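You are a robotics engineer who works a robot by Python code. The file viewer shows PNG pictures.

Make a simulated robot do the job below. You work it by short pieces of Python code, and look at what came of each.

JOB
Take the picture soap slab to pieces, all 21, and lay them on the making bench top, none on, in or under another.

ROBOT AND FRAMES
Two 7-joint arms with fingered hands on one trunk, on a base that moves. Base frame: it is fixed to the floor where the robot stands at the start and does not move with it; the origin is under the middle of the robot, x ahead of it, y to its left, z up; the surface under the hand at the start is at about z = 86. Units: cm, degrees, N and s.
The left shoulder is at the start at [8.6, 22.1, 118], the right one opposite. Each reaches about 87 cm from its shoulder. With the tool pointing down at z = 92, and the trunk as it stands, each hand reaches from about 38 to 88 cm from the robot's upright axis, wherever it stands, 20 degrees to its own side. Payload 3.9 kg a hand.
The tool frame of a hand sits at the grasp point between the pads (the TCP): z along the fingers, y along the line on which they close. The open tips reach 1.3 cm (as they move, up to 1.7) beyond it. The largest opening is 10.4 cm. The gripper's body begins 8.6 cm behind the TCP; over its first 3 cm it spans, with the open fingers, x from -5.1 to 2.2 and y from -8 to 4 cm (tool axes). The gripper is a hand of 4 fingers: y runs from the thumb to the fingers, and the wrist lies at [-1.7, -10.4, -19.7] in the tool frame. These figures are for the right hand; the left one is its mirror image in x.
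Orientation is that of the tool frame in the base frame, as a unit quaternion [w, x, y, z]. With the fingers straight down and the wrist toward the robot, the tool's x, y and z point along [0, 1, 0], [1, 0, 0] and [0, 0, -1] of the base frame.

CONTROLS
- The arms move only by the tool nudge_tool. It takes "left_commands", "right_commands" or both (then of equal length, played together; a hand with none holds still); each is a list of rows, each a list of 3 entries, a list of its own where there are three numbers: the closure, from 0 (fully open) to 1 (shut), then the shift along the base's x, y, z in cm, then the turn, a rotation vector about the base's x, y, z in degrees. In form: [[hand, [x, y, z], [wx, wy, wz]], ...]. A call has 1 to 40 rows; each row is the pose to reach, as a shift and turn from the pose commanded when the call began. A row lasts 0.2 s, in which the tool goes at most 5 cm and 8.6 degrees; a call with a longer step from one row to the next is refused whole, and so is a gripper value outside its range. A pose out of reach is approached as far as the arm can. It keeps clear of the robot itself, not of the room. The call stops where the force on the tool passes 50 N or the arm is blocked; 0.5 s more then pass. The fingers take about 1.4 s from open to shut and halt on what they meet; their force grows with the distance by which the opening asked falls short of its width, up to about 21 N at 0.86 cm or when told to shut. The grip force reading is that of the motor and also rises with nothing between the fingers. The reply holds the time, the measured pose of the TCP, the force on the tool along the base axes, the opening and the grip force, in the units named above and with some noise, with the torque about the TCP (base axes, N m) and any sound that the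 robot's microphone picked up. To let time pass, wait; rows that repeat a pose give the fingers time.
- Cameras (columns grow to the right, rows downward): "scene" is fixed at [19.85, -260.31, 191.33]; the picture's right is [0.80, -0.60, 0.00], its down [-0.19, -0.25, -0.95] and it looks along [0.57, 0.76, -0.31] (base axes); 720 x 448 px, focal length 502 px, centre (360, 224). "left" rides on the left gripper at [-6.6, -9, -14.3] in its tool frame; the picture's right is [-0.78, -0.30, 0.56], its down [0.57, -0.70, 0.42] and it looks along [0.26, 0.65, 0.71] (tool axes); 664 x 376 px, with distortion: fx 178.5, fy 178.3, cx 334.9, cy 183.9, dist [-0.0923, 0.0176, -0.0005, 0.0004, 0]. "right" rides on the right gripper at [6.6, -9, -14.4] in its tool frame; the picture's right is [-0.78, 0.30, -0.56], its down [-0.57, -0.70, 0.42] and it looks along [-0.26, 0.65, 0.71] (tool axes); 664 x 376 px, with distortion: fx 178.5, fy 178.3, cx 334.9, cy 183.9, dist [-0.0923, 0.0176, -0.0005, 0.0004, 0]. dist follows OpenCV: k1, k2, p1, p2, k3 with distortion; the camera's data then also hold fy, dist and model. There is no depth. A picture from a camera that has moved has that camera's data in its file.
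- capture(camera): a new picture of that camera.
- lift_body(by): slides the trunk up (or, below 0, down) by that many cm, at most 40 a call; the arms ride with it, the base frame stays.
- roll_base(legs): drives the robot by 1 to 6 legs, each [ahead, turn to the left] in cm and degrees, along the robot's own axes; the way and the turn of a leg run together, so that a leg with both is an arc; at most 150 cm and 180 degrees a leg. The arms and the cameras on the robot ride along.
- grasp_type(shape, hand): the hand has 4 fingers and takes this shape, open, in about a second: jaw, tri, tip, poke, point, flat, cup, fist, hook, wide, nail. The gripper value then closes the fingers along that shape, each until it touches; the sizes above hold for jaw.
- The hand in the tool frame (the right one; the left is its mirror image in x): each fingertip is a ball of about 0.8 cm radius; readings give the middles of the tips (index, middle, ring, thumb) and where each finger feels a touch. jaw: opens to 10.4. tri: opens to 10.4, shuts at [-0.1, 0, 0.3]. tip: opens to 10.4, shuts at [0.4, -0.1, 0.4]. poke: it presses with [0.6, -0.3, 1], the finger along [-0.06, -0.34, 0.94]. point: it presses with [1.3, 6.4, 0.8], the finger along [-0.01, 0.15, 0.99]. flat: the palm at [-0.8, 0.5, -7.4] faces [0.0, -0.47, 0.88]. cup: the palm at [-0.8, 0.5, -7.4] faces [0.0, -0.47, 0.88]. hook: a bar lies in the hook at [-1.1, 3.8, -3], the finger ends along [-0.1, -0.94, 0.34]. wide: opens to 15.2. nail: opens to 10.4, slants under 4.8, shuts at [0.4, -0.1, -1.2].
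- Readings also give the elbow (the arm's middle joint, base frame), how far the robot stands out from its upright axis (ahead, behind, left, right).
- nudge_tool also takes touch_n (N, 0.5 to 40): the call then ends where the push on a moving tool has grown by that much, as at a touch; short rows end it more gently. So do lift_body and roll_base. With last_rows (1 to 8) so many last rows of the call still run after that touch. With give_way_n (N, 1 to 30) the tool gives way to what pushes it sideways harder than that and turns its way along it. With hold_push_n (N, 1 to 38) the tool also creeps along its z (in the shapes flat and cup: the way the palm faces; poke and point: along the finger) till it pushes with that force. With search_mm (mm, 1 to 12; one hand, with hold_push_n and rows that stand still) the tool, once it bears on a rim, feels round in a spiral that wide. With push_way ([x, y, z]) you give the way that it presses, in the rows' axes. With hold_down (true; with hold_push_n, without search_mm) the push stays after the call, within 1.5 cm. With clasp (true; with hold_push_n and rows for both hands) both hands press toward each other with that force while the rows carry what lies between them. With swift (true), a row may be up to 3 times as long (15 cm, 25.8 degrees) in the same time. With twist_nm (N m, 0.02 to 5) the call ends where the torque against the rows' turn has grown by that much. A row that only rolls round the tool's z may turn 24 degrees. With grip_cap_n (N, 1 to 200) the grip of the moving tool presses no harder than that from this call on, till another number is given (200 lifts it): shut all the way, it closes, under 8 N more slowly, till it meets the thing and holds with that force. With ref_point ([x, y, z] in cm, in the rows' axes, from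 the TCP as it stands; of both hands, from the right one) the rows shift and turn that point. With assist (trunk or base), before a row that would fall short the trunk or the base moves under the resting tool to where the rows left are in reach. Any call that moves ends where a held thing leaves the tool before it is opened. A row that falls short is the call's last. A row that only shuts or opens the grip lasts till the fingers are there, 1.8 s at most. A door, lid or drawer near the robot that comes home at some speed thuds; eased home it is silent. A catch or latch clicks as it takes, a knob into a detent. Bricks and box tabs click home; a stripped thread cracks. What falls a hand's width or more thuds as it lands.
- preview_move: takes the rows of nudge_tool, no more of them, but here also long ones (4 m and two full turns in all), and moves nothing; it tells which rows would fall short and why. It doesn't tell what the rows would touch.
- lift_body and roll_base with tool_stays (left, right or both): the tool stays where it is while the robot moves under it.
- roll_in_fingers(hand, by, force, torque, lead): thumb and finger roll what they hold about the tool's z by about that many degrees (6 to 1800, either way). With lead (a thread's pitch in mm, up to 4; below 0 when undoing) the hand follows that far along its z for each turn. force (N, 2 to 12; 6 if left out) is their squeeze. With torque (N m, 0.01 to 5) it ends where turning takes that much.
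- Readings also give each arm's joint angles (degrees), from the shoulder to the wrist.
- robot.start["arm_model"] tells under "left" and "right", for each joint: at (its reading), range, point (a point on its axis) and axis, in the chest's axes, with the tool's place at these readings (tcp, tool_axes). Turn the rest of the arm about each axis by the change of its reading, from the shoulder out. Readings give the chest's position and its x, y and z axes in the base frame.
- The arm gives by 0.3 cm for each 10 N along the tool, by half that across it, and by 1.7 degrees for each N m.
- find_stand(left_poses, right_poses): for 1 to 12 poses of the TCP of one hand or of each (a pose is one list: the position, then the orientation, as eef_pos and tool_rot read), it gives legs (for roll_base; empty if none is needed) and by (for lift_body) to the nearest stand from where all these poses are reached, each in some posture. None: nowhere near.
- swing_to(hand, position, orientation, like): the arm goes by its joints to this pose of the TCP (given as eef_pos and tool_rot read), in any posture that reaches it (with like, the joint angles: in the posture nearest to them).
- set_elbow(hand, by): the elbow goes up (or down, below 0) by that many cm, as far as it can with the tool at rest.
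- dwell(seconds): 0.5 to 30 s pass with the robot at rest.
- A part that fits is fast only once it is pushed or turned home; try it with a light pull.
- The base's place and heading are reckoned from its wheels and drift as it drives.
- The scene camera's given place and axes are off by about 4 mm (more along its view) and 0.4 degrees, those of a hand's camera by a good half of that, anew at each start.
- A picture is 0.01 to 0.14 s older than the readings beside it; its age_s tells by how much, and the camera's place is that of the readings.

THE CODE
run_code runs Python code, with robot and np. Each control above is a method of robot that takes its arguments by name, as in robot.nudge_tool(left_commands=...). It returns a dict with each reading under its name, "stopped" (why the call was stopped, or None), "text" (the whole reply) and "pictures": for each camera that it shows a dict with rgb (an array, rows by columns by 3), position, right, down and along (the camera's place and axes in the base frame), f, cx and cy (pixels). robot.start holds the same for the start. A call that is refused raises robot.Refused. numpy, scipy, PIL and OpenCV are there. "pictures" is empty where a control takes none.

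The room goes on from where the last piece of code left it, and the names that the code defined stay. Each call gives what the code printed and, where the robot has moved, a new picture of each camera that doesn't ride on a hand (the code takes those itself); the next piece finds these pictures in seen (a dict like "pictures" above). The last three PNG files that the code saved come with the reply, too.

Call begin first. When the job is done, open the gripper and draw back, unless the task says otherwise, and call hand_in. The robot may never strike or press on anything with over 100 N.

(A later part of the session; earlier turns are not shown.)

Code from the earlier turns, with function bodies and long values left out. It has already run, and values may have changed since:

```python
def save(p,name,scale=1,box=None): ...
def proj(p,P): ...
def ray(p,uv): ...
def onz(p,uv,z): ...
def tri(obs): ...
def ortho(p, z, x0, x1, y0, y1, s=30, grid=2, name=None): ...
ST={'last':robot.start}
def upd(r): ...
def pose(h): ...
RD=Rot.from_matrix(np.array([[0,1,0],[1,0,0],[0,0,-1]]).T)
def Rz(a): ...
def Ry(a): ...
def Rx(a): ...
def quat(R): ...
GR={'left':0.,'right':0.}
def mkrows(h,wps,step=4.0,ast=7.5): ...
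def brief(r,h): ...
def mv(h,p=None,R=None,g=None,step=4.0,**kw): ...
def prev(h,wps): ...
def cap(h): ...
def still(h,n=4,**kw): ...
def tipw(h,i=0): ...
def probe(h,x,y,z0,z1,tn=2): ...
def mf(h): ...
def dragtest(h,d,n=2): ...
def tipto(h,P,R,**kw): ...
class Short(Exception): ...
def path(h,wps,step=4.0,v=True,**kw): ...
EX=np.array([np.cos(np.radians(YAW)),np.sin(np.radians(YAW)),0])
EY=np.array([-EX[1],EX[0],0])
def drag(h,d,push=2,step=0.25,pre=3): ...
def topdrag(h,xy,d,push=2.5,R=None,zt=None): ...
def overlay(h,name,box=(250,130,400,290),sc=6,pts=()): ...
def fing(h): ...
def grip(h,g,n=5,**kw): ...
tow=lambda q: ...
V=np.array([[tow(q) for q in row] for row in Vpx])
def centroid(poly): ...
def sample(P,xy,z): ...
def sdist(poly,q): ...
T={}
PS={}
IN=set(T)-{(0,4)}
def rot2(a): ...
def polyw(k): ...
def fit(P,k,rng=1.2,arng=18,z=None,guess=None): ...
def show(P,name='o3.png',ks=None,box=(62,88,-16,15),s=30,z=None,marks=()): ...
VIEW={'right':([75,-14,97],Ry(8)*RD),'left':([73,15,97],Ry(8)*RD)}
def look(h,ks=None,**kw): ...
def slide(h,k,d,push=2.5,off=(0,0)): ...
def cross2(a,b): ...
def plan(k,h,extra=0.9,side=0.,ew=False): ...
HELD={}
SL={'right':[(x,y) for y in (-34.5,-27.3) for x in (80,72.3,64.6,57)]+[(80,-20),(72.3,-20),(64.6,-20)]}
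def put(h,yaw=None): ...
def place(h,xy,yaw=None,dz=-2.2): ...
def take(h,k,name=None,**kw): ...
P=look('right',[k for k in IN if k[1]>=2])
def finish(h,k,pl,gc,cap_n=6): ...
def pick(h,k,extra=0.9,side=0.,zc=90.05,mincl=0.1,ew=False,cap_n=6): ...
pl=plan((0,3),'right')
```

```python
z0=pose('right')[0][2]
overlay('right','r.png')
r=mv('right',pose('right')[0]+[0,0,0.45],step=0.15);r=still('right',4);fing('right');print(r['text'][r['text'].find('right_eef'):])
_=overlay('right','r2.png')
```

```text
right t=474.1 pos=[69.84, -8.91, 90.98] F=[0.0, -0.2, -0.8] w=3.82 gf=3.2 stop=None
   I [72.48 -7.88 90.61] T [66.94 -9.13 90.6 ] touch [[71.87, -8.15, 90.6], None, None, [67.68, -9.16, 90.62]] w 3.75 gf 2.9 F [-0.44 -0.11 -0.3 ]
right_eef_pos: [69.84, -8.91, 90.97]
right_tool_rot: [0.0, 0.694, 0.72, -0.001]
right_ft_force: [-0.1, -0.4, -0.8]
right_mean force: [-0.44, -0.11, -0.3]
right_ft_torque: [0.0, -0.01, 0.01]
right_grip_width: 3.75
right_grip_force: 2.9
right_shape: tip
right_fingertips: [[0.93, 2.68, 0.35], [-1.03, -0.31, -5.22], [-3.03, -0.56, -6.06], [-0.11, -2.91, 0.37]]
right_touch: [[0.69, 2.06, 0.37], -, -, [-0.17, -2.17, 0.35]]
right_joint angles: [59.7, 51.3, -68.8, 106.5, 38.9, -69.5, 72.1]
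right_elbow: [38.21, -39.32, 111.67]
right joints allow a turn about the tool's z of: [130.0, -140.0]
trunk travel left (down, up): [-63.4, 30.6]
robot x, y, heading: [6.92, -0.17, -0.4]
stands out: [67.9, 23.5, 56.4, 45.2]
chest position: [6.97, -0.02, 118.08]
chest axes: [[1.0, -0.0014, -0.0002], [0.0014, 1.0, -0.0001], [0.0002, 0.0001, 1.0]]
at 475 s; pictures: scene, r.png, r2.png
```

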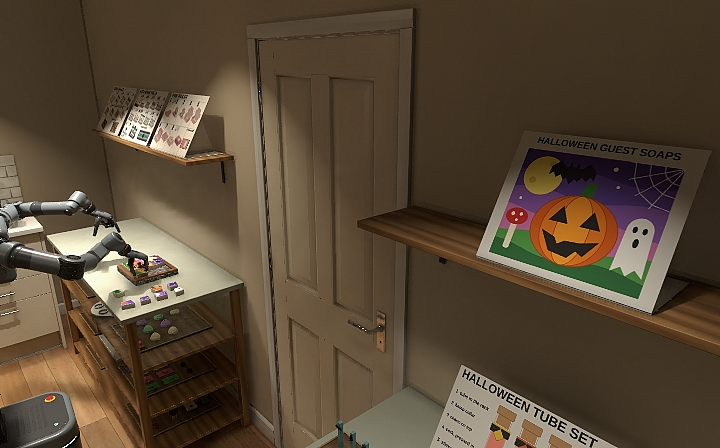

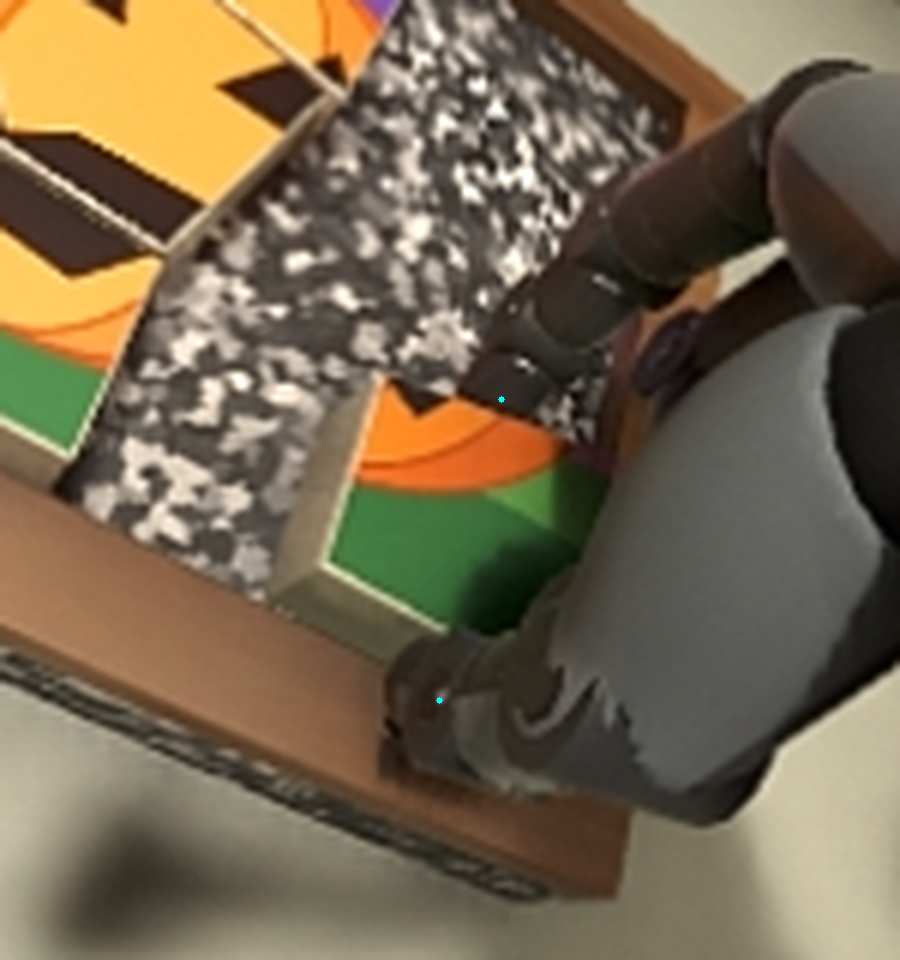

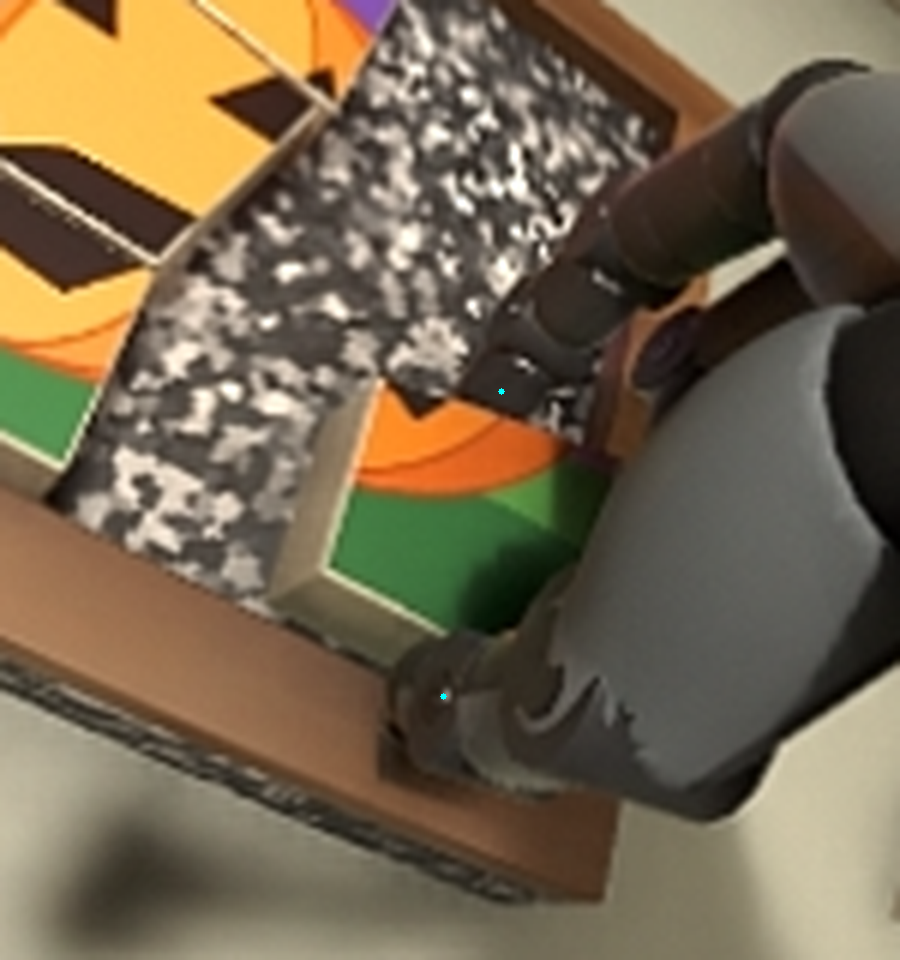

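```python
h='right';k=(0,3)
r=grip(h,GR[h],4,grip_cap_n=8);fing(h)
p,R=pose(h);HELD[h]=dict(k=k,z=z0,R=R,off=np.array([*PS[k][:2],0])-[p[0],p[1],0],w=r[h+'_grip_width'],th=PS[k][2])
r=path(h,[(p+[0,0,1.2],None,None,0.4),(p+[0,0,3.4],None,None,0.8)],v=False);fing(h)
assert r[h+'_grip_force']>3.2 and r.get('right_touch')
IN.discard(k);put(h)
slide('right',(1,2),-4.6*EY-0.4*EX)
P=look('right',[k for k in IN if k[1]>=1]);show(P,marks=plan((1,2),'right')['marks']);print(plan((1,2),'right'),SL)
```

```text
I [72.48 -7.88 90.61] T [67.07 -9.14 90.74] touch [[71.79, -8.11, 90.56], None, None, [67.75, -9.06, 90.68]] w 3.85 gf 3.5 F [-0.09  0.11 -0.55]
   I [72.35 -7.81 93.95] T [66.94 -9.07 94.08] touch [[71.65, -8.13, 93.91], None, None, [67.66, -9.03, 94.04]] w 3.85 gf 3.6 F [ 0.3  0.2 -0.5]
  down: dz -2.32 F [0.9, -0.1, 1.4] stop True cl 1.5
right t=496.6 pos=[66.39, -5.53, 90.42] F=[0.5, 1.8, 2.4] w=0.01 gf=0.1 stop=None [72.67 -4.3  91.07] [[1.31, 6.24, 0.64], None, None, None]
  fit (1, 2) [73.04 -3.65  1.5 ] d [0.2  0.46 1.5 ] e 7.0
{'mid': array([72.9870967 , -3.68974928]), 'w': np.float64(5.32437489036843), 'yaw': np.float64(-2.728999301924559), 'cl': 0.4097726741607104, 'open': np.float64(6.224374890368431), 'marks': [array([69.08576502, -3.98099104]), array([76.88842838, -3.39850753])], 'wedge': np.float64(5.5386375327905775)} {'right': [(57, -27.3), (80, -20), (72.3, -20), (64.6, -20)]}
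at 499 s; pictures: scene, o3.png
```

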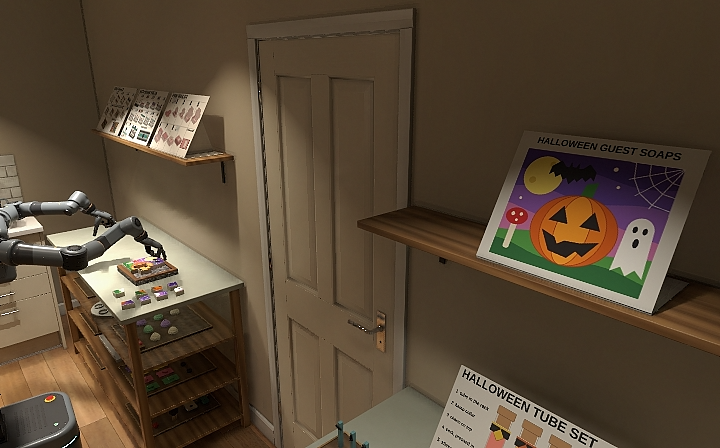

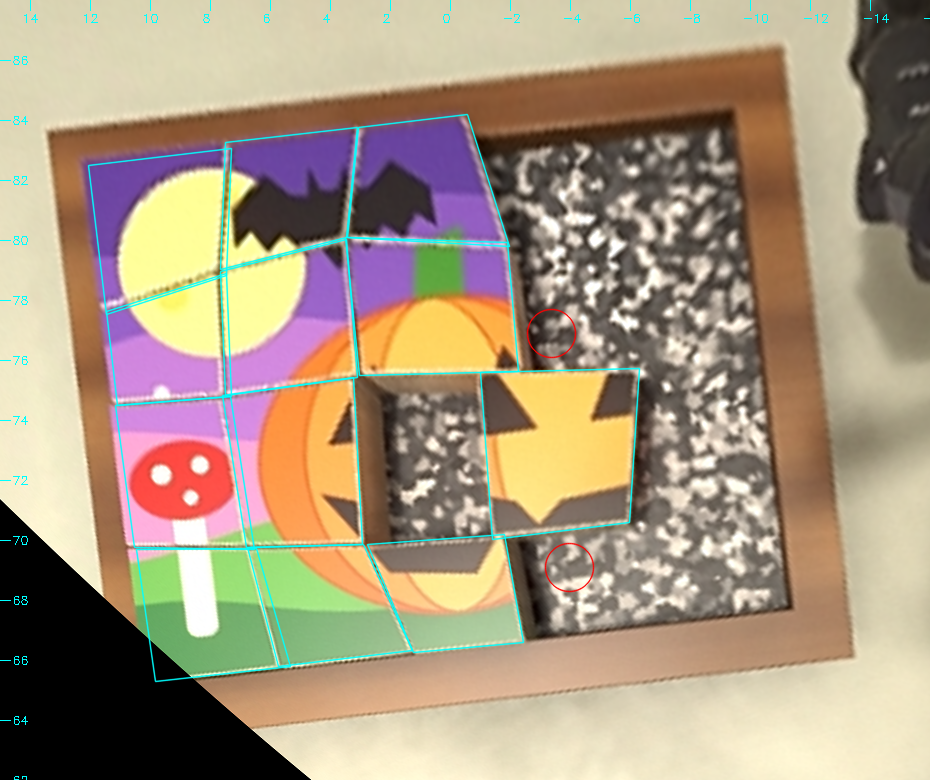

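```python
def finish(h,k,pl,gc,cap_n=7):
    for i in range(2):
        r=grip(h,gc,8 if i==0 else 4,grip_cap_n=cap_n)
        if r[h+'_grip_force']>5: break
    fing(h);t=r.get(h+'_touch') or [None]*4
    assert abs(r[h+'_grip_width']-pl['w']+0.3)<0.6 and r[h+'_grip_force']>2.5 and t[0] and t[3],'bad grip'
    p,R=pose(h);HELD[h]=dict(k=k,z=p[2],R=R,off=np.array([*PS[k][:2],0])-[p[0],p[1],0],w=r[h+'_grip_width'],th=PS[k][2])
    r=path(h,[(p+[0,0,1.5],None,None,0.4),(p+[0,0,3.8],None,None,0.8)],v=False);fing(h)
    assert abs(r[h+'_grip_width']-HELD[h]['w'])<0.35 and r[h+'_grip_force']>2.5,'lost'
    HELD[h]['w']=r[h+'_grip_width']
    IN.discard(k);return pl
slide('right',(1,2),-2.0*EY)
take('right',(1,2),'o4.png',zc=89.9,cap_n=7)
take('right',(0,2),'o5.png',zc=90.2,cap_n=7)
slide('right',(2,2),-3.5*EX-3.0*EY)
P=look('right',[k for k in IN if k[1]>=1]);show(P,marks=plan((2,2),'right')['marks']);print(plan((2,2),'right'),SL)
```

```text
right t=503.9 pos=[67.08, -6.79, 90.67] F=[-0.4, 0.7, 2.7] w=9.60 gf=0.2 stop=None [73.36 -5.43 91.28] [[1.37, 6.04, 0.66], None, None, None]
plan (1, 2) {'mid': [72.97, -5.68], 'w': 5.32, 'yaw': -1.23, 'cl': 2.19, 'open': 6.22, 'wedge': 5.54}
   I [75.82 -5.35 89.73] T [69.6  -6.24 89.9 ] touch [[75.44, -5.32, 89.72], None, None, [70.27, -6.16, 89.77]] w 4.72 gf 7.3 F [-0.02  0.04  0.1 ]
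   I [75.83 -5.25 93.49] T [69.61 -6.14 93.64] touch [[75.44, -5.25, 93.48], None, None, [70.24, -6.06, 93.63]] w 4.72 gf 7.0 F [ 0.6  0.1 -1. ]
  down: dz -2.14 F [-0.3, 0.1, 0.6] stop True cl 0.7
plan (0, 2) {'mid': [68.29, 0.08], 'w': 3.67, 'yaw': -4.65, 'cl': 1.07, 'open': 4.57, 'wedge': 0.94}
   I [70.84  0.35 90.29] T [66.05 -0.31 90.37] touch [[70.31, 0.27, 90.2], None, None, [66.49, -0.09, 90.05]] w 3.29 gf 6.6 F [-0.06  0.38  1.29]
   I [70.79  0.32 94.04] T [66.01 -0.34 94.1 ] touch [[70.31, 0.3, 93.98], None, None, [66.71, -0.13, 94.05]] w 3.29 gf 7.3 F [-0.2  0.  -1. ]
  down: dz -2.25 F [-0.2, 0.5, 0.3] stop False cl 4.2
right t=559.4 pos=[68.41, -4.0, 90.51] F=[0.9, 1.2, 2.4] w=0.00 gf=0.0 stop=None [74.68 -2.73 91.15] [[1.25, 6.27, 0.61], None, None, None]
{'mid': array([74.58017718, -2.93499257]), 'w': np.float64(4.448603692559901), 'yaw': np.float64(-8.121923228877613), 'cl': 1.0664416036660163, 'open': np.float64(5.348603692559902), 'marks': [array([71.10588329, -2.9275567 ]), array([78.05447107, -2.94242845])], 'wedge': np.float64(3.2452549038899976)} {'right': [(72.3, -20), (64.6, -20)]}
at 562 s; pictures: scene, o4.png, o5.png, o3.png
```

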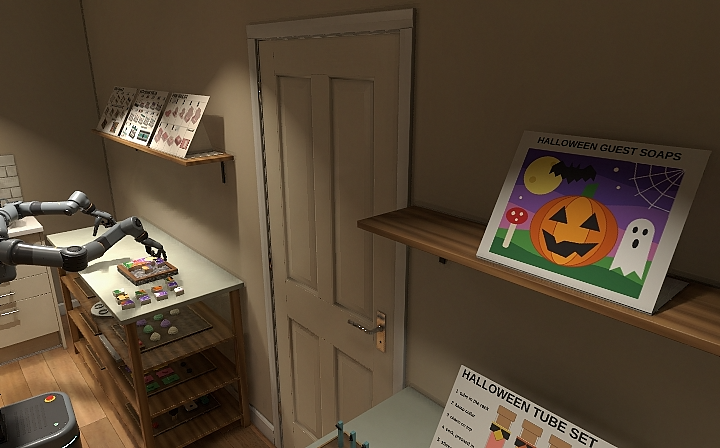

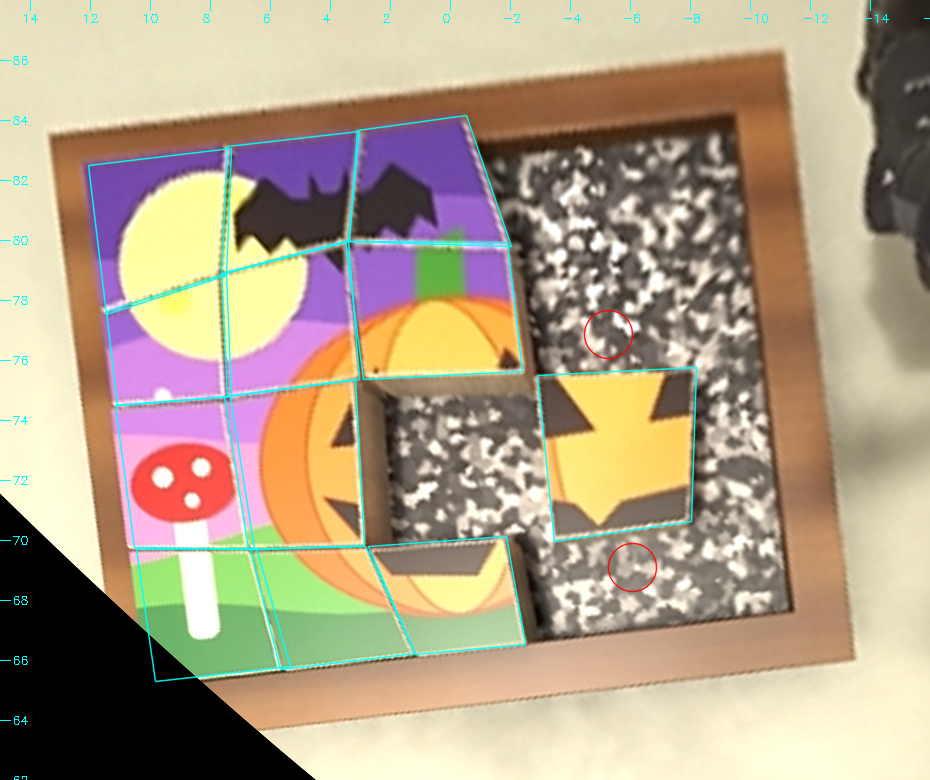

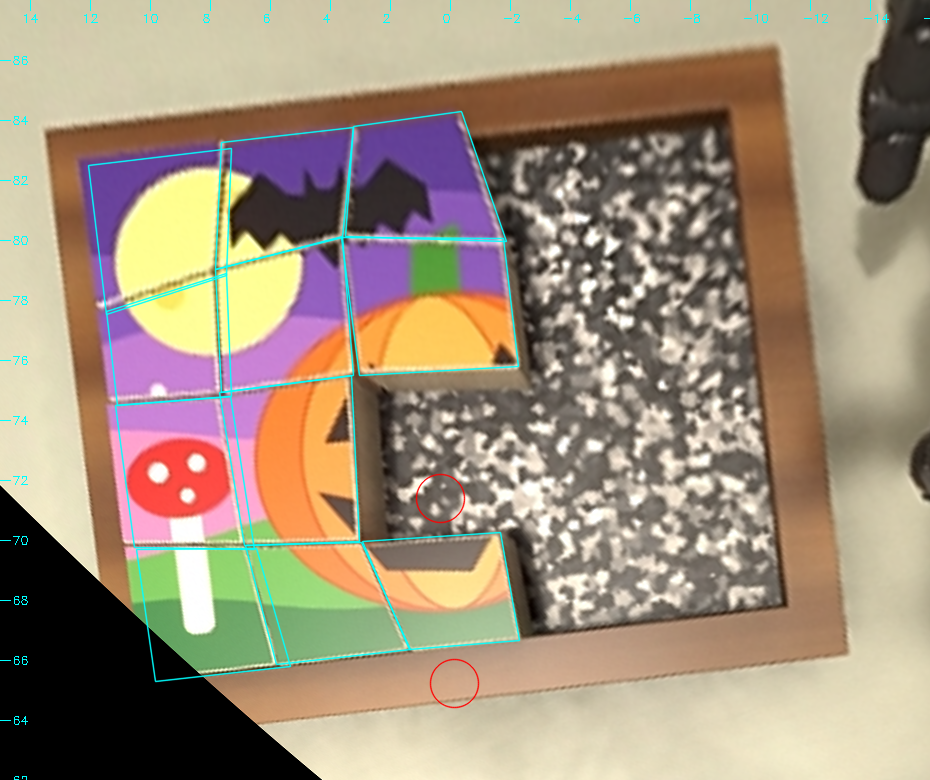

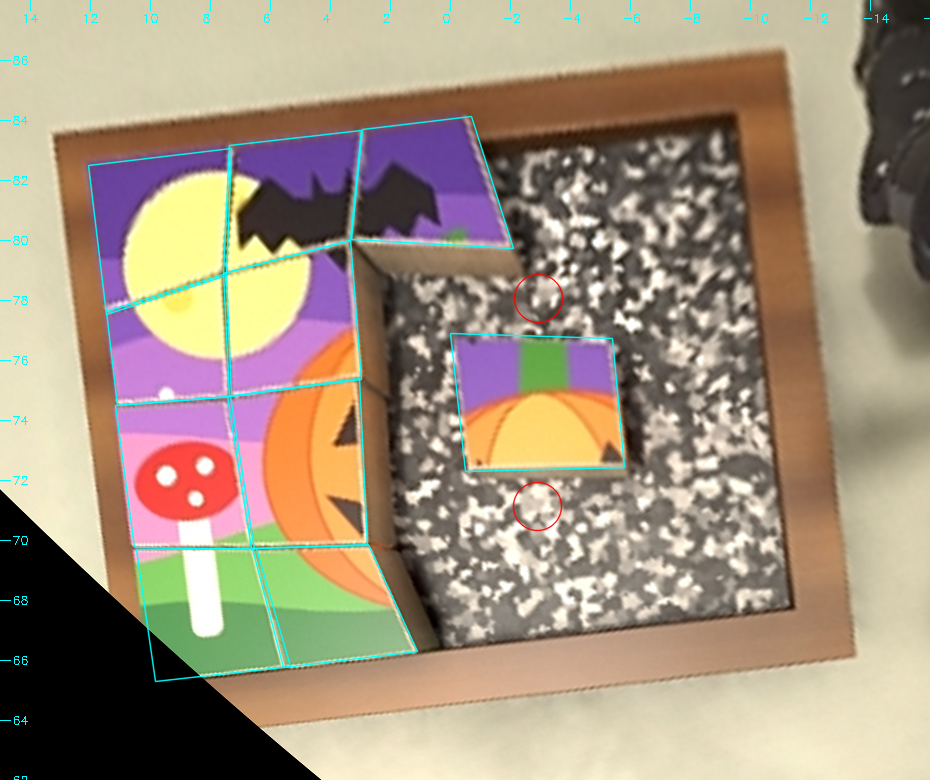

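```python
pick('right',(2,2),zc=89.9,cap_n=7);put('right')
take('right',(3,2),zc=90.2,cap_n=7)
mv('right',[68,-37,103],Ry(8)*RD)
P=cap('right');show(P,'o4.png',ks=[k for k in T if k not in IN],box=(48,90,-46,-8),s=24,z=88.4)
mv('right',[58,-26,102],RD)
P=look('left');show(P,marks=plan((1,1),'left')['marks'])
```

```text
plan (2, 2) {'mid': [74.58, -2.93], 'w': 4.45, 'yaw': -8.12, 'cl': 1.07, 'open': 5.35, 'wedge': 3.25}
   I [77.23 -2.9  89.89] T [71.81 -3.13 89.98] touch [[76.63, -2.97, 89.9], None, None, [72.45, -3.15, 90.01]] w 3.63 gf 7.3 F [ 0.07  0.   -0.04]
   I [77.14 -2.7  93.74] T [71.63 -2.86 93.75] touch [[76.49, -2.81, 93.73], None, None, [72.31, -2.82, 93.84]] w 3.63 gf 6.6 F [-0.5 -0.6 -1.4]
  down: dz -2.24 F [0.0, 0.1, 0.6] stop True cl 1.6
plan (3, 2) {'mid': [82.04, 1.04], 'w': 4.05, 'yaw': -5.41, 'cl': 1.68, 'open': 4.95, 'wedge': 9.78}
   I [84.54  1.32 90.18] T [79.36  0.89 90.31] touch [[83.95, 1.2, 90.2], None, None, [79.94, 0.88, 90.38]] w 3.5 gf 6.7 F [-1.89  0.27  1.07]
   I [84.78  1.19 93.93] T [79.54  0.72 94.13] touch [[84.23, 1.11, 94.01], None, None, [80.26, 0.69, 94.08]] w 3.43 gf 6.8 F [-0.3  0.5 -1.1]
  down: dz -2.25 F [0.2, 0.8, 0.8] stop True cl 1.2
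right t=605.8 pos=[68.09, -36.99, 102.95] F=[-0.4, 0.1, 0.9] w=4.81 gf=0.1 stop=None
right t=607.1 pos=[57.86, -25.95, 101.97] F=[0.6, -0.3, 0.5] w=4.81 gf=0.0 stop=None
  fit (0, 0) [68.39  7.98 -7.5 ] d [ 0.82 -0.06 -9.  ] e 48.6
  fit (0, 1) [67.73  3.62  0.  ] d [-0.06 -0.52  0.  ] e 17.1
  fit (1, 0) [72.22  8.72  0.  ] d [ 0.06 -0.14  0.  ] e 45.2
  fit (1, 1) [ 73.67   4.61 -16.5 ] d [  1.18  -0.52 -16.5 ] e 36.4
  fit (2, 0) [76.28  8.11 21.  ] d [-0.2  -1.12 21.  ] e 23.3
  fit (2, 1) [77.36  4.91  0.  ] d [ 0.06 -0.54  0.  ] e 15.1
  fit (3, 0) [80.78  9.37  0.  ] d [ 0.26 -0.26  0.  ] e 20.3
  fit (3, 1) [81.55  5.01 -1.5 ] d [ 0.   -0.54 -1.5 ] e 10.9
at 609 s; pictures: scene, o4.png, o3.png
```

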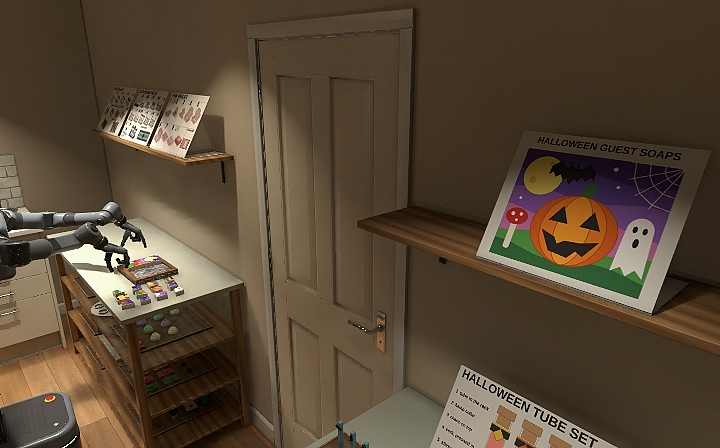

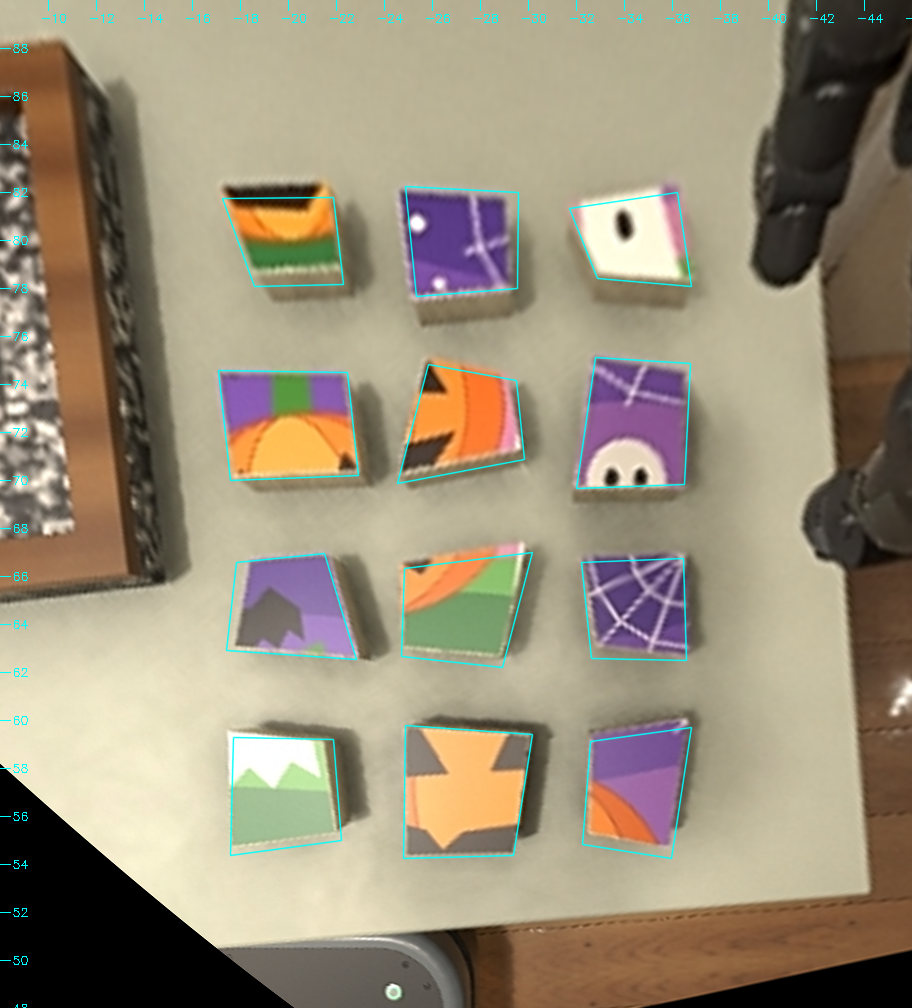

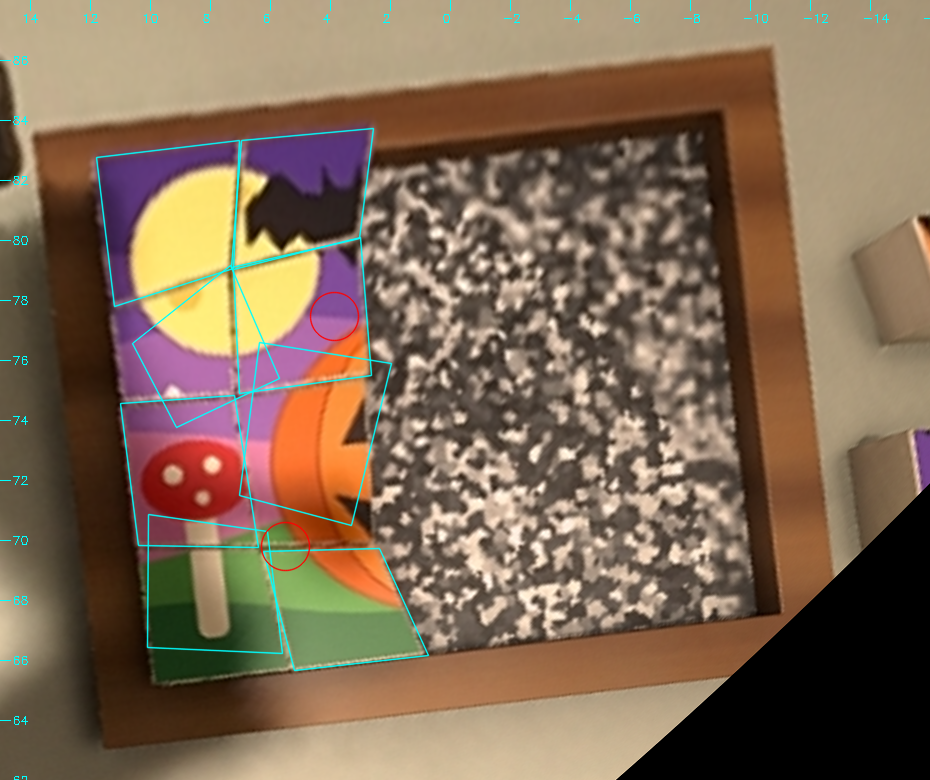

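```python
for (i,j) in IN:
    c=centroid(np.array([V[i,j],V[i,j+1],V[i+1,j+1],V[i+1,j]]));PS[i,j]=np.array([c[0],c[1],0.])
VIEW['right']=([72,-9,97],Ry(8)*RD)
PARK={'left':([64,28,98],RD),'right':([64,-26,98],RD)}
def park(h):
    p=pose(h)[0]
    if np.linalg.norm(p-PARK[h][0])>1: path(h,[([p[0],p[1],max(p[2],94.5)],),PARK[h]],v=False)
SL['left']=[(x,y) for y in (30,22) for x in (80,72,64,56)]
park('left')
slide('right',(1,1),-6.0*EY-0.3*EX)
P=look('right');show(P,marks=plan((1,1),'left')['marks']);print(plan((1,1),'left'))
```

```text
right t=622.5 pos=[66.59, -2.34, 90.51] F=[-0.8, 1.2, 2.9] w=0.00 gf=0.1 stop=None [72.85 -1.03 91.25] [[1.34, 6.19, 0.57], None, None, None]
{'mid': array([72.75949497, -0.89106585]), 'w': np.float64(5.346345028052344), 'yaw': np.float64(11.586018718629141), 'cl': 2.3359493274386294, 'open': np.float64(6.246345028052344), 'marks': [array([68.84901233, -1.20635641]), array([76.6699776 , -0.57577528])], 'wedge': np.float64(5.922544395938221)}
at 625 s; pictures: scene, o3.png
```

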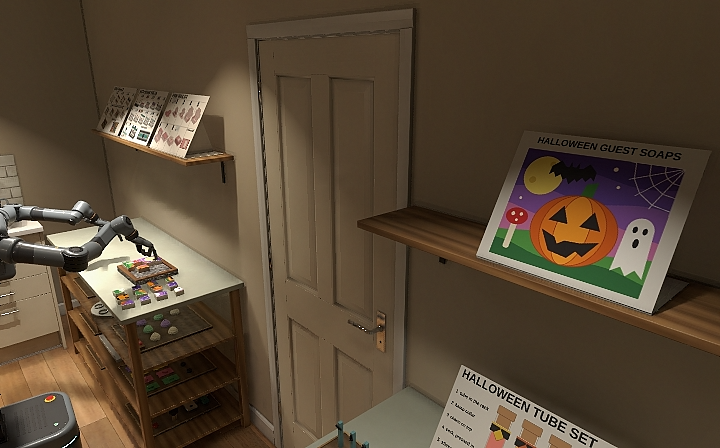

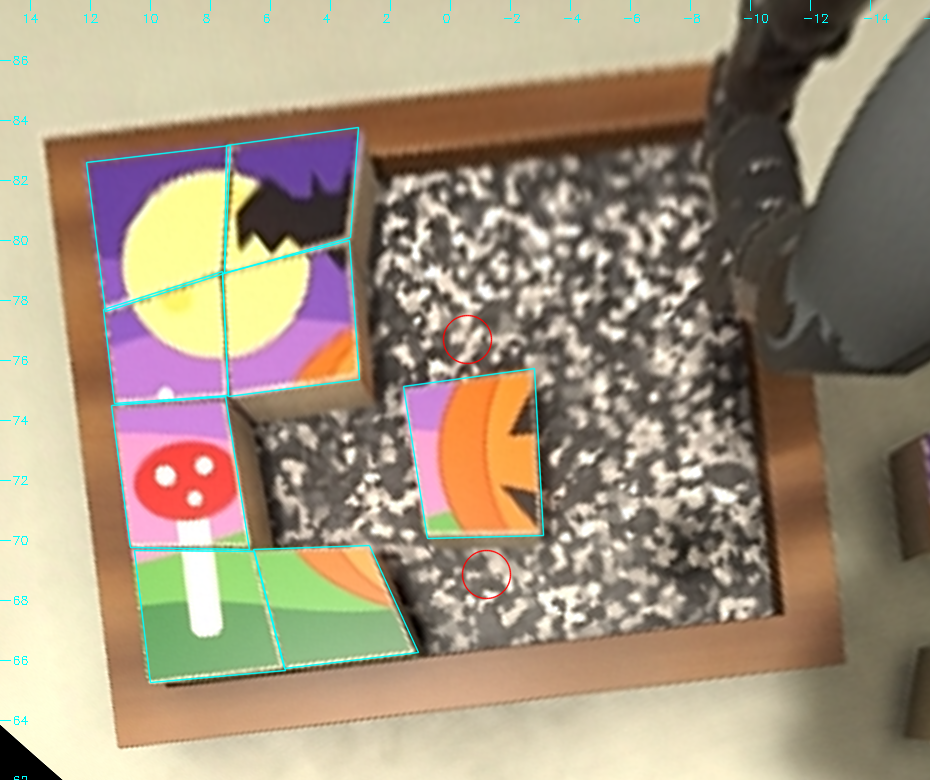

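```python
park('right')
pick('left',(1,1),zc=89.9,cap_n=7);overlay('left','r.png',box=(264,130,414,290));put('left')
pick('left',(0,1),zc=90.2,cap_n=7);put('left');print(ST['last']['left_joint angles'])
park('left')
slide('right',(2,1),-5.5*EY-3.0*EX)
P=look('right');show(P,marks=plan((2,1),'left')['marks']+plan((3,1),'left')['marks'])
```

```text
plan (1, 1) {'mid': [72.76, -0.89], 'w': 5.35, 'yaw': 11.59, 'cl': 2.34, 'open': 6.25, 'wedge': 5.92}
   I [75.76 -0.81 89.98] T [69.43 -0.96 90.  ] touch [[75.29, -0.76, 90.0], None, None, [70.03, -1.11, 89.98]] w 4.73 gf 6.8 F [-0.08 -0.19  0.  ]
   I [75.7  -0.76 93.82] T [69.37 -0.91 93.84] touch [[75.19, -0.71, 93.81], None, None, [69.99, -0.97, 93.94]] w 4.73 gf 7.1 F [ 0.5  0.  -1.9]
  down: dz -2.31 F [-0.2, 0.6, 0.0] stop False cl 9.0
plan (0, 1) {'mid': [67.84, 3.93], 'w': 3.85, 'yaw': 13.05, 'cl': 1.24, 'open': 4.75, 'wedge': 5.08}
   I [70.49  4.22 90.17] T [65.42  3.79 90.32] touch [[70.02, 4.0, 90.19], None, None, [66.09, 4.0, 90.35]] w 3.43 gf 6.3 F [ 0.04 -0.08  0.09]
   I [70.5   4.27 93.95] T [65.43  3.84 94.1 ] touch [[69.86, 4.15, 93.97], None, None, [66.08, 4.0, 93.99]] w 3.47 gf 6.9 F [-0.3  0.   0.2]
  down: dz -2.33 F [0.2, 0.2, 1.2] stop True cl 1.1
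[40.2, 68.1, -44.7, 104.3, 45.7, -64.4, 55.3]
right t=680.2 pos=[68.63, -1.72, 90.52] F=[1.1, 0.9, 2.2] w=9.58 gf=0.2 stop=None [74.82 -0.42 91.24] [[1.28, 6.27, 0.65], None, None, None]
at 682 s; pictures: scene, r.png, o3.png
```

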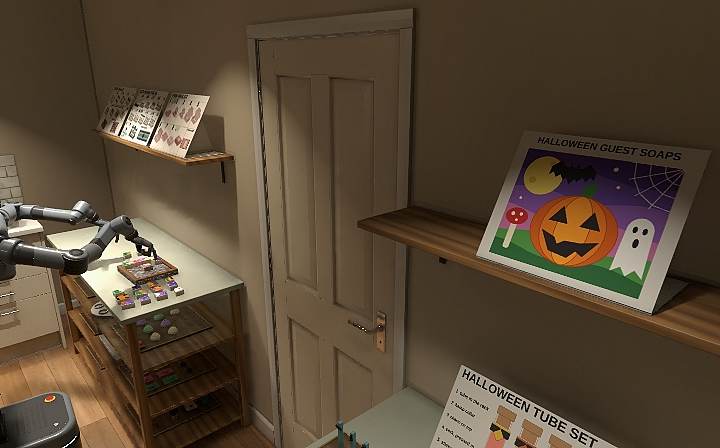

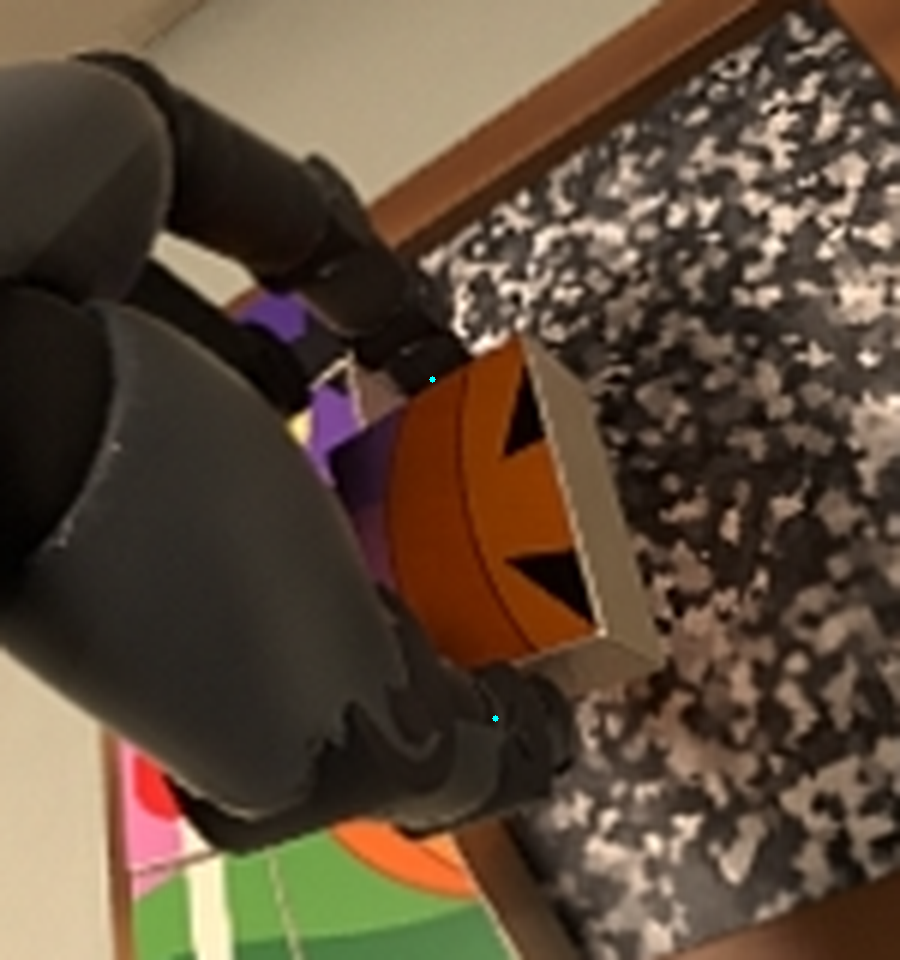

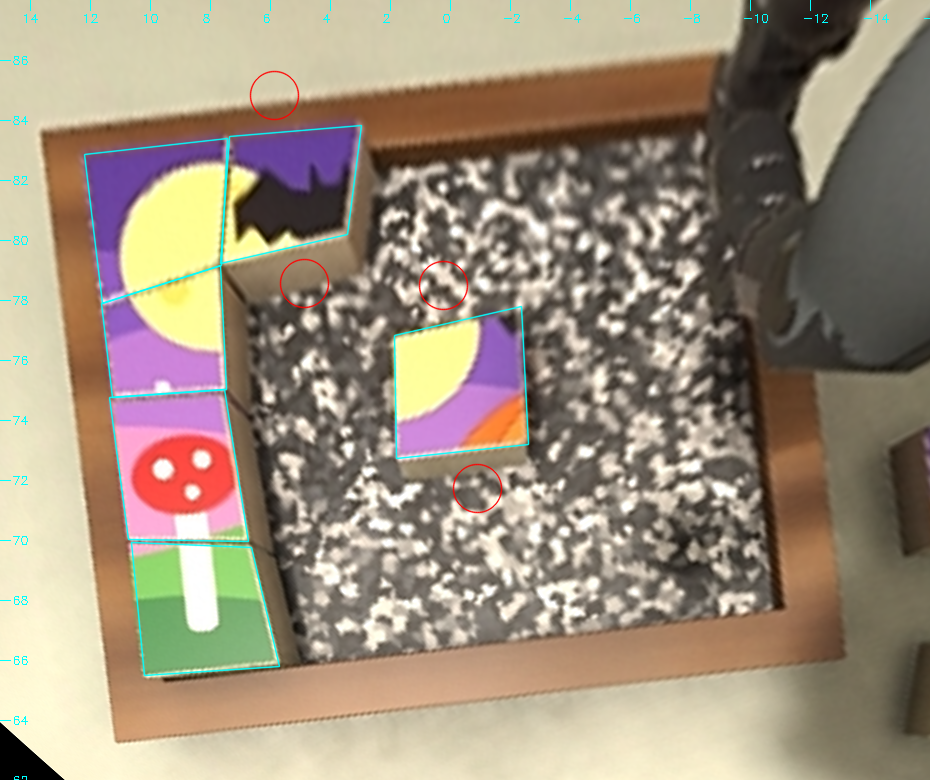

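```python
park('right')
pick('left',(2,1),zc=89.9,cap_n=7);put('left')
pick('left',(3,1),zc=90.2,cap_n=7);put('left');print(ST['last']['left_joint angles'])
park('left')
slide('right',(2,0),-6.0*EY-0.3*EX)
P=look('right');show(P,marks=plan((2,0),'left')['marks']+plan((3,0),'left')['marks'])
```

```text
plan (2, 1) {'mid': [75.1, -0.34], 'w': 4.34, 'yaw': 17.63, 'cl': 2.8, 'open': 5.24, 'wedge': 6.82}
   I [77.63  0.23 89.6 ] T [72.29 -0.4  89.79] touch [[77.0, 0.17, 89.7], None, None, [72.92, -0.43, 89.77]] w 3.68 gf 7.5 F [-0.12  0.15  0.02]
   I [77.77  0.13 93.45] T [72.43 -0.5  93.64] touch [[77.17, 0.01, 93.6], None, None, [73.04, -0.6, 93.63]] w 3.71 gf 7.2 F [-0.5  1.   0. ]
  down: dz -2.09 F [0.0, -0.3, 1.8] stop True cl 2.0
plan (3, 1) {'mid': [81.7, 5.34], 'w': 3.85, 'yaw': 17.82, 'cl': 1.34, 'open': 4.75, 'wedge': 7.89}
   I [83.96  5.74 90.27] T [78.92  5.06 90.34] touch [[83.53, 5.66, 89.93], None, None, [79.56, 5.29, 90.27]] w 3.47 gf 6.9 F [-1.55 -0.71  2.46]
   I [84.18  5.71 93.9 ] T [79.21  5.16 94.01] touch [[83.67, 5.65, 93.88], None, None, [79.74, 5.21, 93.91]] w 3.43 gf 6.8 F [-0.3  0.3 -0.4]
  down: dz -2.26 F [0.8, -0.6, 1.3] stop True cl 1.9
[12.0, 99.4, -32.7, 137.9, 41.3, -53.9, 76.7]
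right t=739.2 pos=[70.87, 2.3, 90.54] F=[-0.9, 1.9, 3.5] w=0.00 gf=0.0 stop=None [77.1   3.64 91.18] [[1.34, 6.13, 0.63], None, None, None]
  fit (2, 0) [76.81  3.48 -1.5 ] d [-0.34  0.06 -1.5 ] e 6.1
  fit (3, 0) [80.58  9.91  0.  ] d [-0.28  0.14  0.  ] e 4.6
at 741 s; pictures: scene, o3.png
```

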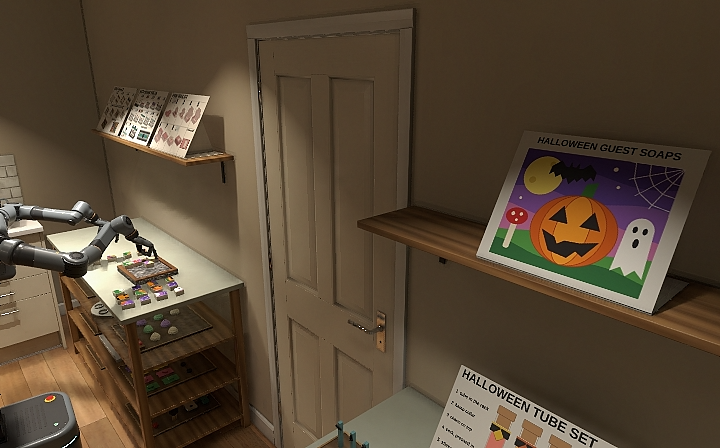

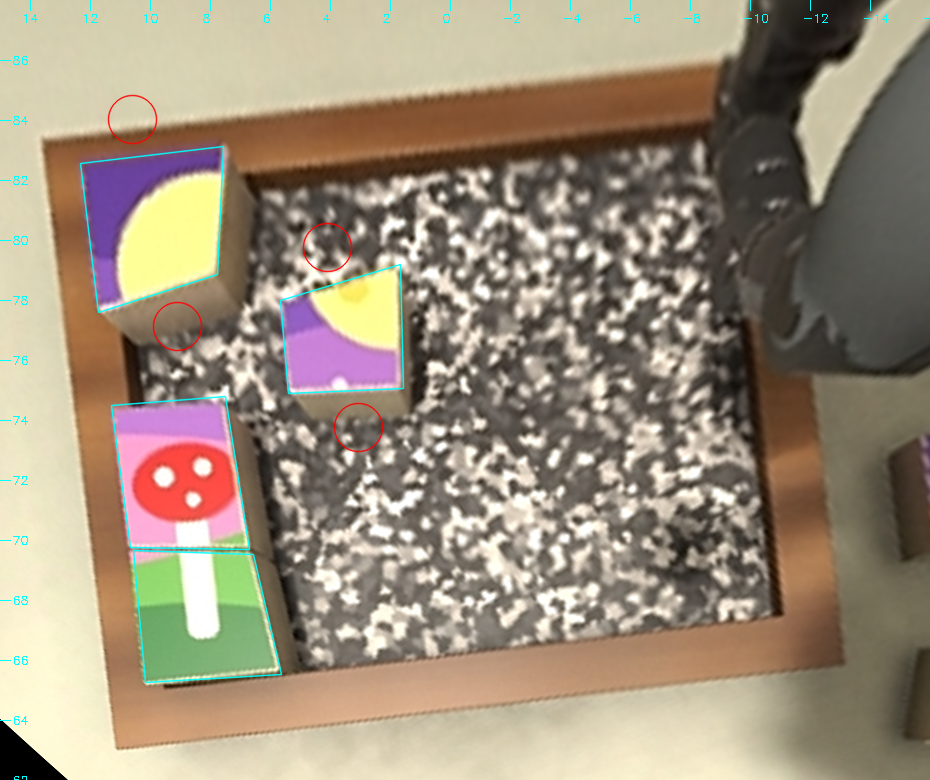

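```python
SL['left']=[(80,22),(72,22),(64,22),(72,38)]
park('right')
pick('left',(2,0),zc=89.9,cap_n=7);put('left')
pick('left',(3,0),zc=90.25,cap_n=7);put('left')
park('left')
slide('right',(1,0),-5.0*EY+3.0*EX)
P=look('right');show(P,marks=plan((1,0),'left')['marks']+plan((0,0),'left')['marks'])
```

```text
plan (2, 0) {'mid': [76.75, 3.56], 'w': 3.61, 'yaw': 18.77, 'cl': 2.83, 'open': 4.51, 'wedge': 13.66}
   I [79.13  4.05 89.91] T [74.5   3.43 89.94] touch [[78.56, 3.99, 89.9], None, None, [75.17, 3.45, 89.96]] w 3.2 gf 7.5 F [-0.02 -0.03 -0.07]
   I [79.22  3.96 93.73] T [74.54  3.44 93.89] touch [[78.65, 3.96, 93.67], None, None, [75.25, 3.45, 93.88]] w 3.31 gf 6.7 F [-0.5 -0.7  0.4]
  down: dz -2.23 F [-0.4, -0.5, 2.0] stop False cl 4.9
plan (3, 0) {'mid': [80.57, 9.83], 'w': 4.55, 'yaw': 20.1, 'cl': 1.66, 'open': 5.45, 'wedge': 11.2}
   I [83.44 10.35 90.48] T [77.83  9.23 90.58] touch [[82.86, 10.22, 90.49], None, None, [78.41, 9.42, 90.56]] w 3.99 gf 6.8 F [-0.21 -0.65  0.18]
   I [83.41 10.38 94.14] T [77.69  9.4  94.24] touch [[82.89, 10.24, 94.17], None, None, [78.44, 9.57, 94.24]] w 3.98 gf 7.0 F [ 0.7  0.3 -0.9]
  down: dz -2.25 F [0.0, 0.5, -0.1] stop False cl 1.8
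right t=791.9 pos=[69.39, 3.26, 90.5] F=[-0.2, 0.4, 2.8] w=0.00 gf=0.1 stop=None [75.62  4.61 91.17] [[1.29, 6.28, 0.59], None, None, None]
at 795 s; pictures: scene, o3.png
```

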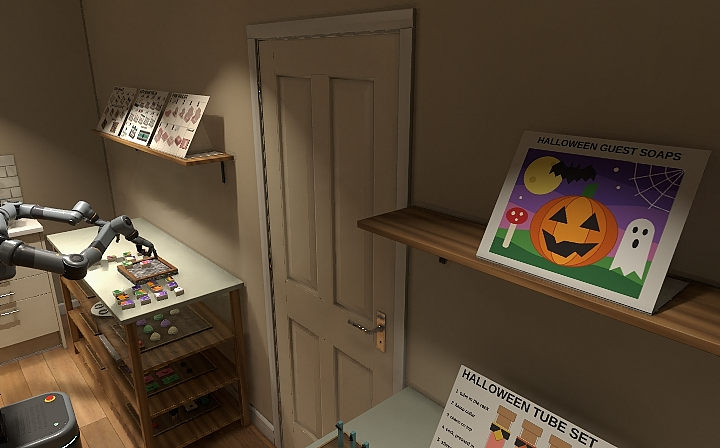

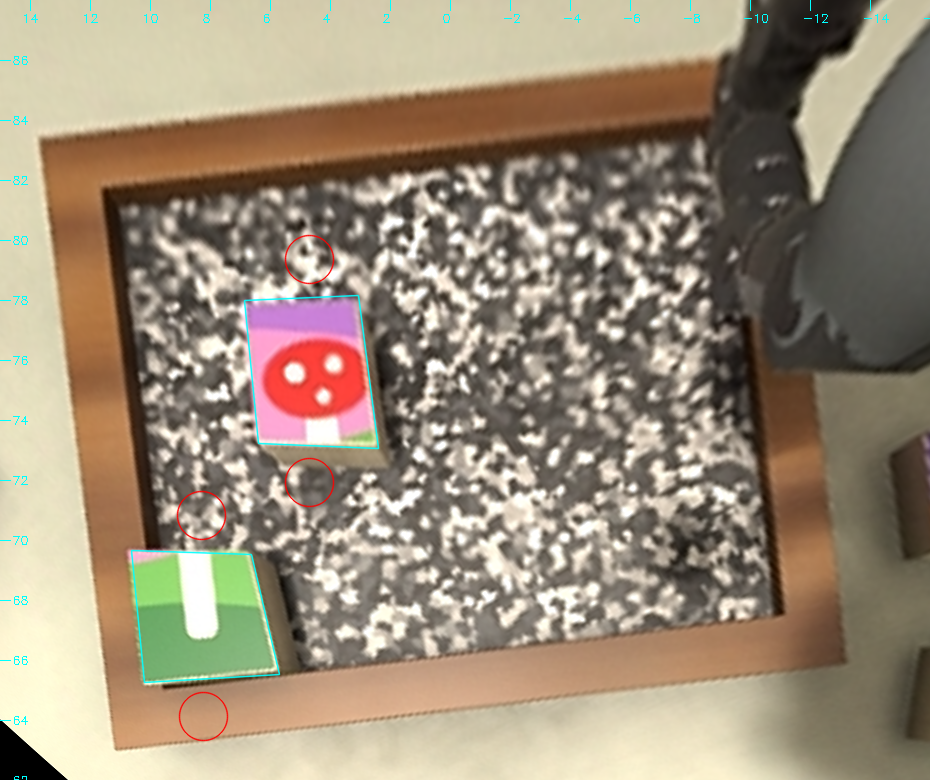

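```python
park('right')
pick('left',(1,0),zc=89.9,cap_n=7);put('left')
pick('left',(0,0),zc=90.15,cap_n=7);put('left')
mv('left',[70,44,104],Ry(8)*RD)
P=cap('left');show(P,'o4.png',ks=[k for k in T if k[1]<2],box=(46,90,8,48),s=22,z=88.4)
park('left')
P=look('right',[]);save(P,'r.png',2)
```

```text
plan (1, 0) {'mid': [75.62, 4.68], 'w': 4.94, 'yaw': 7.6, 'cl': 2.28, 'open': 5.84, 'wedge': 4.97}
   I [78.59  4.73 89.87] T [72.6   4.84 89.85] touch [[78.0, 4.59, 89.83], None, None, [73.2, 4.86, 89.93]] w 4.29 gf 7.6 F [-0.18 -0.1   0.  ]
   I [78.62  4.72 93.5 ] T [72.62  4.82 93.55] touch [[78.01, 4.56, 93.49], None, None, [73.3, 4.71, 93.58]] w 4.27 gf 6.7 F [-0.1 -0.9 -0.2]
  down: dz -2.25 F [-0.1, 0.0, 1.2] stop False cl 1.1
plan (0, 0) {'mid': [67.46, 8.26], 'w': 4.22, 'yaw': 8.88, 'cl': 9, 'open': 5.12, 'wedge': 5.73}
   I [70.24  8.21 90.22] T [64.74  8.31 90.44] touch [[69.62, 8.19, 90.18], None, None, [65.14, 8.28, 90.1]] w 3.91 gf 6.6 F [-0.29 -0.5   1.58]
   I [70.09  8.21 93.86] T [64.58  8.38 94.03] touch [[69.44, 8.21, 93.87], None, None, [65.17, 8.28, 94.06]] w 3.9 gf 6.9 F [ 0.3 -0.6  1. ]
  down: dz -2.33 F [0.1, 0.5, -0.3] stop False cl 4.9
left t=837.3 pos=[70.05, 44.07, 103.99] F=[0.4, -0.2, -0.9] w=5.19 gf=0.0 stop=None
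at 841 s; pictures: scene, o4.png, r.png
```

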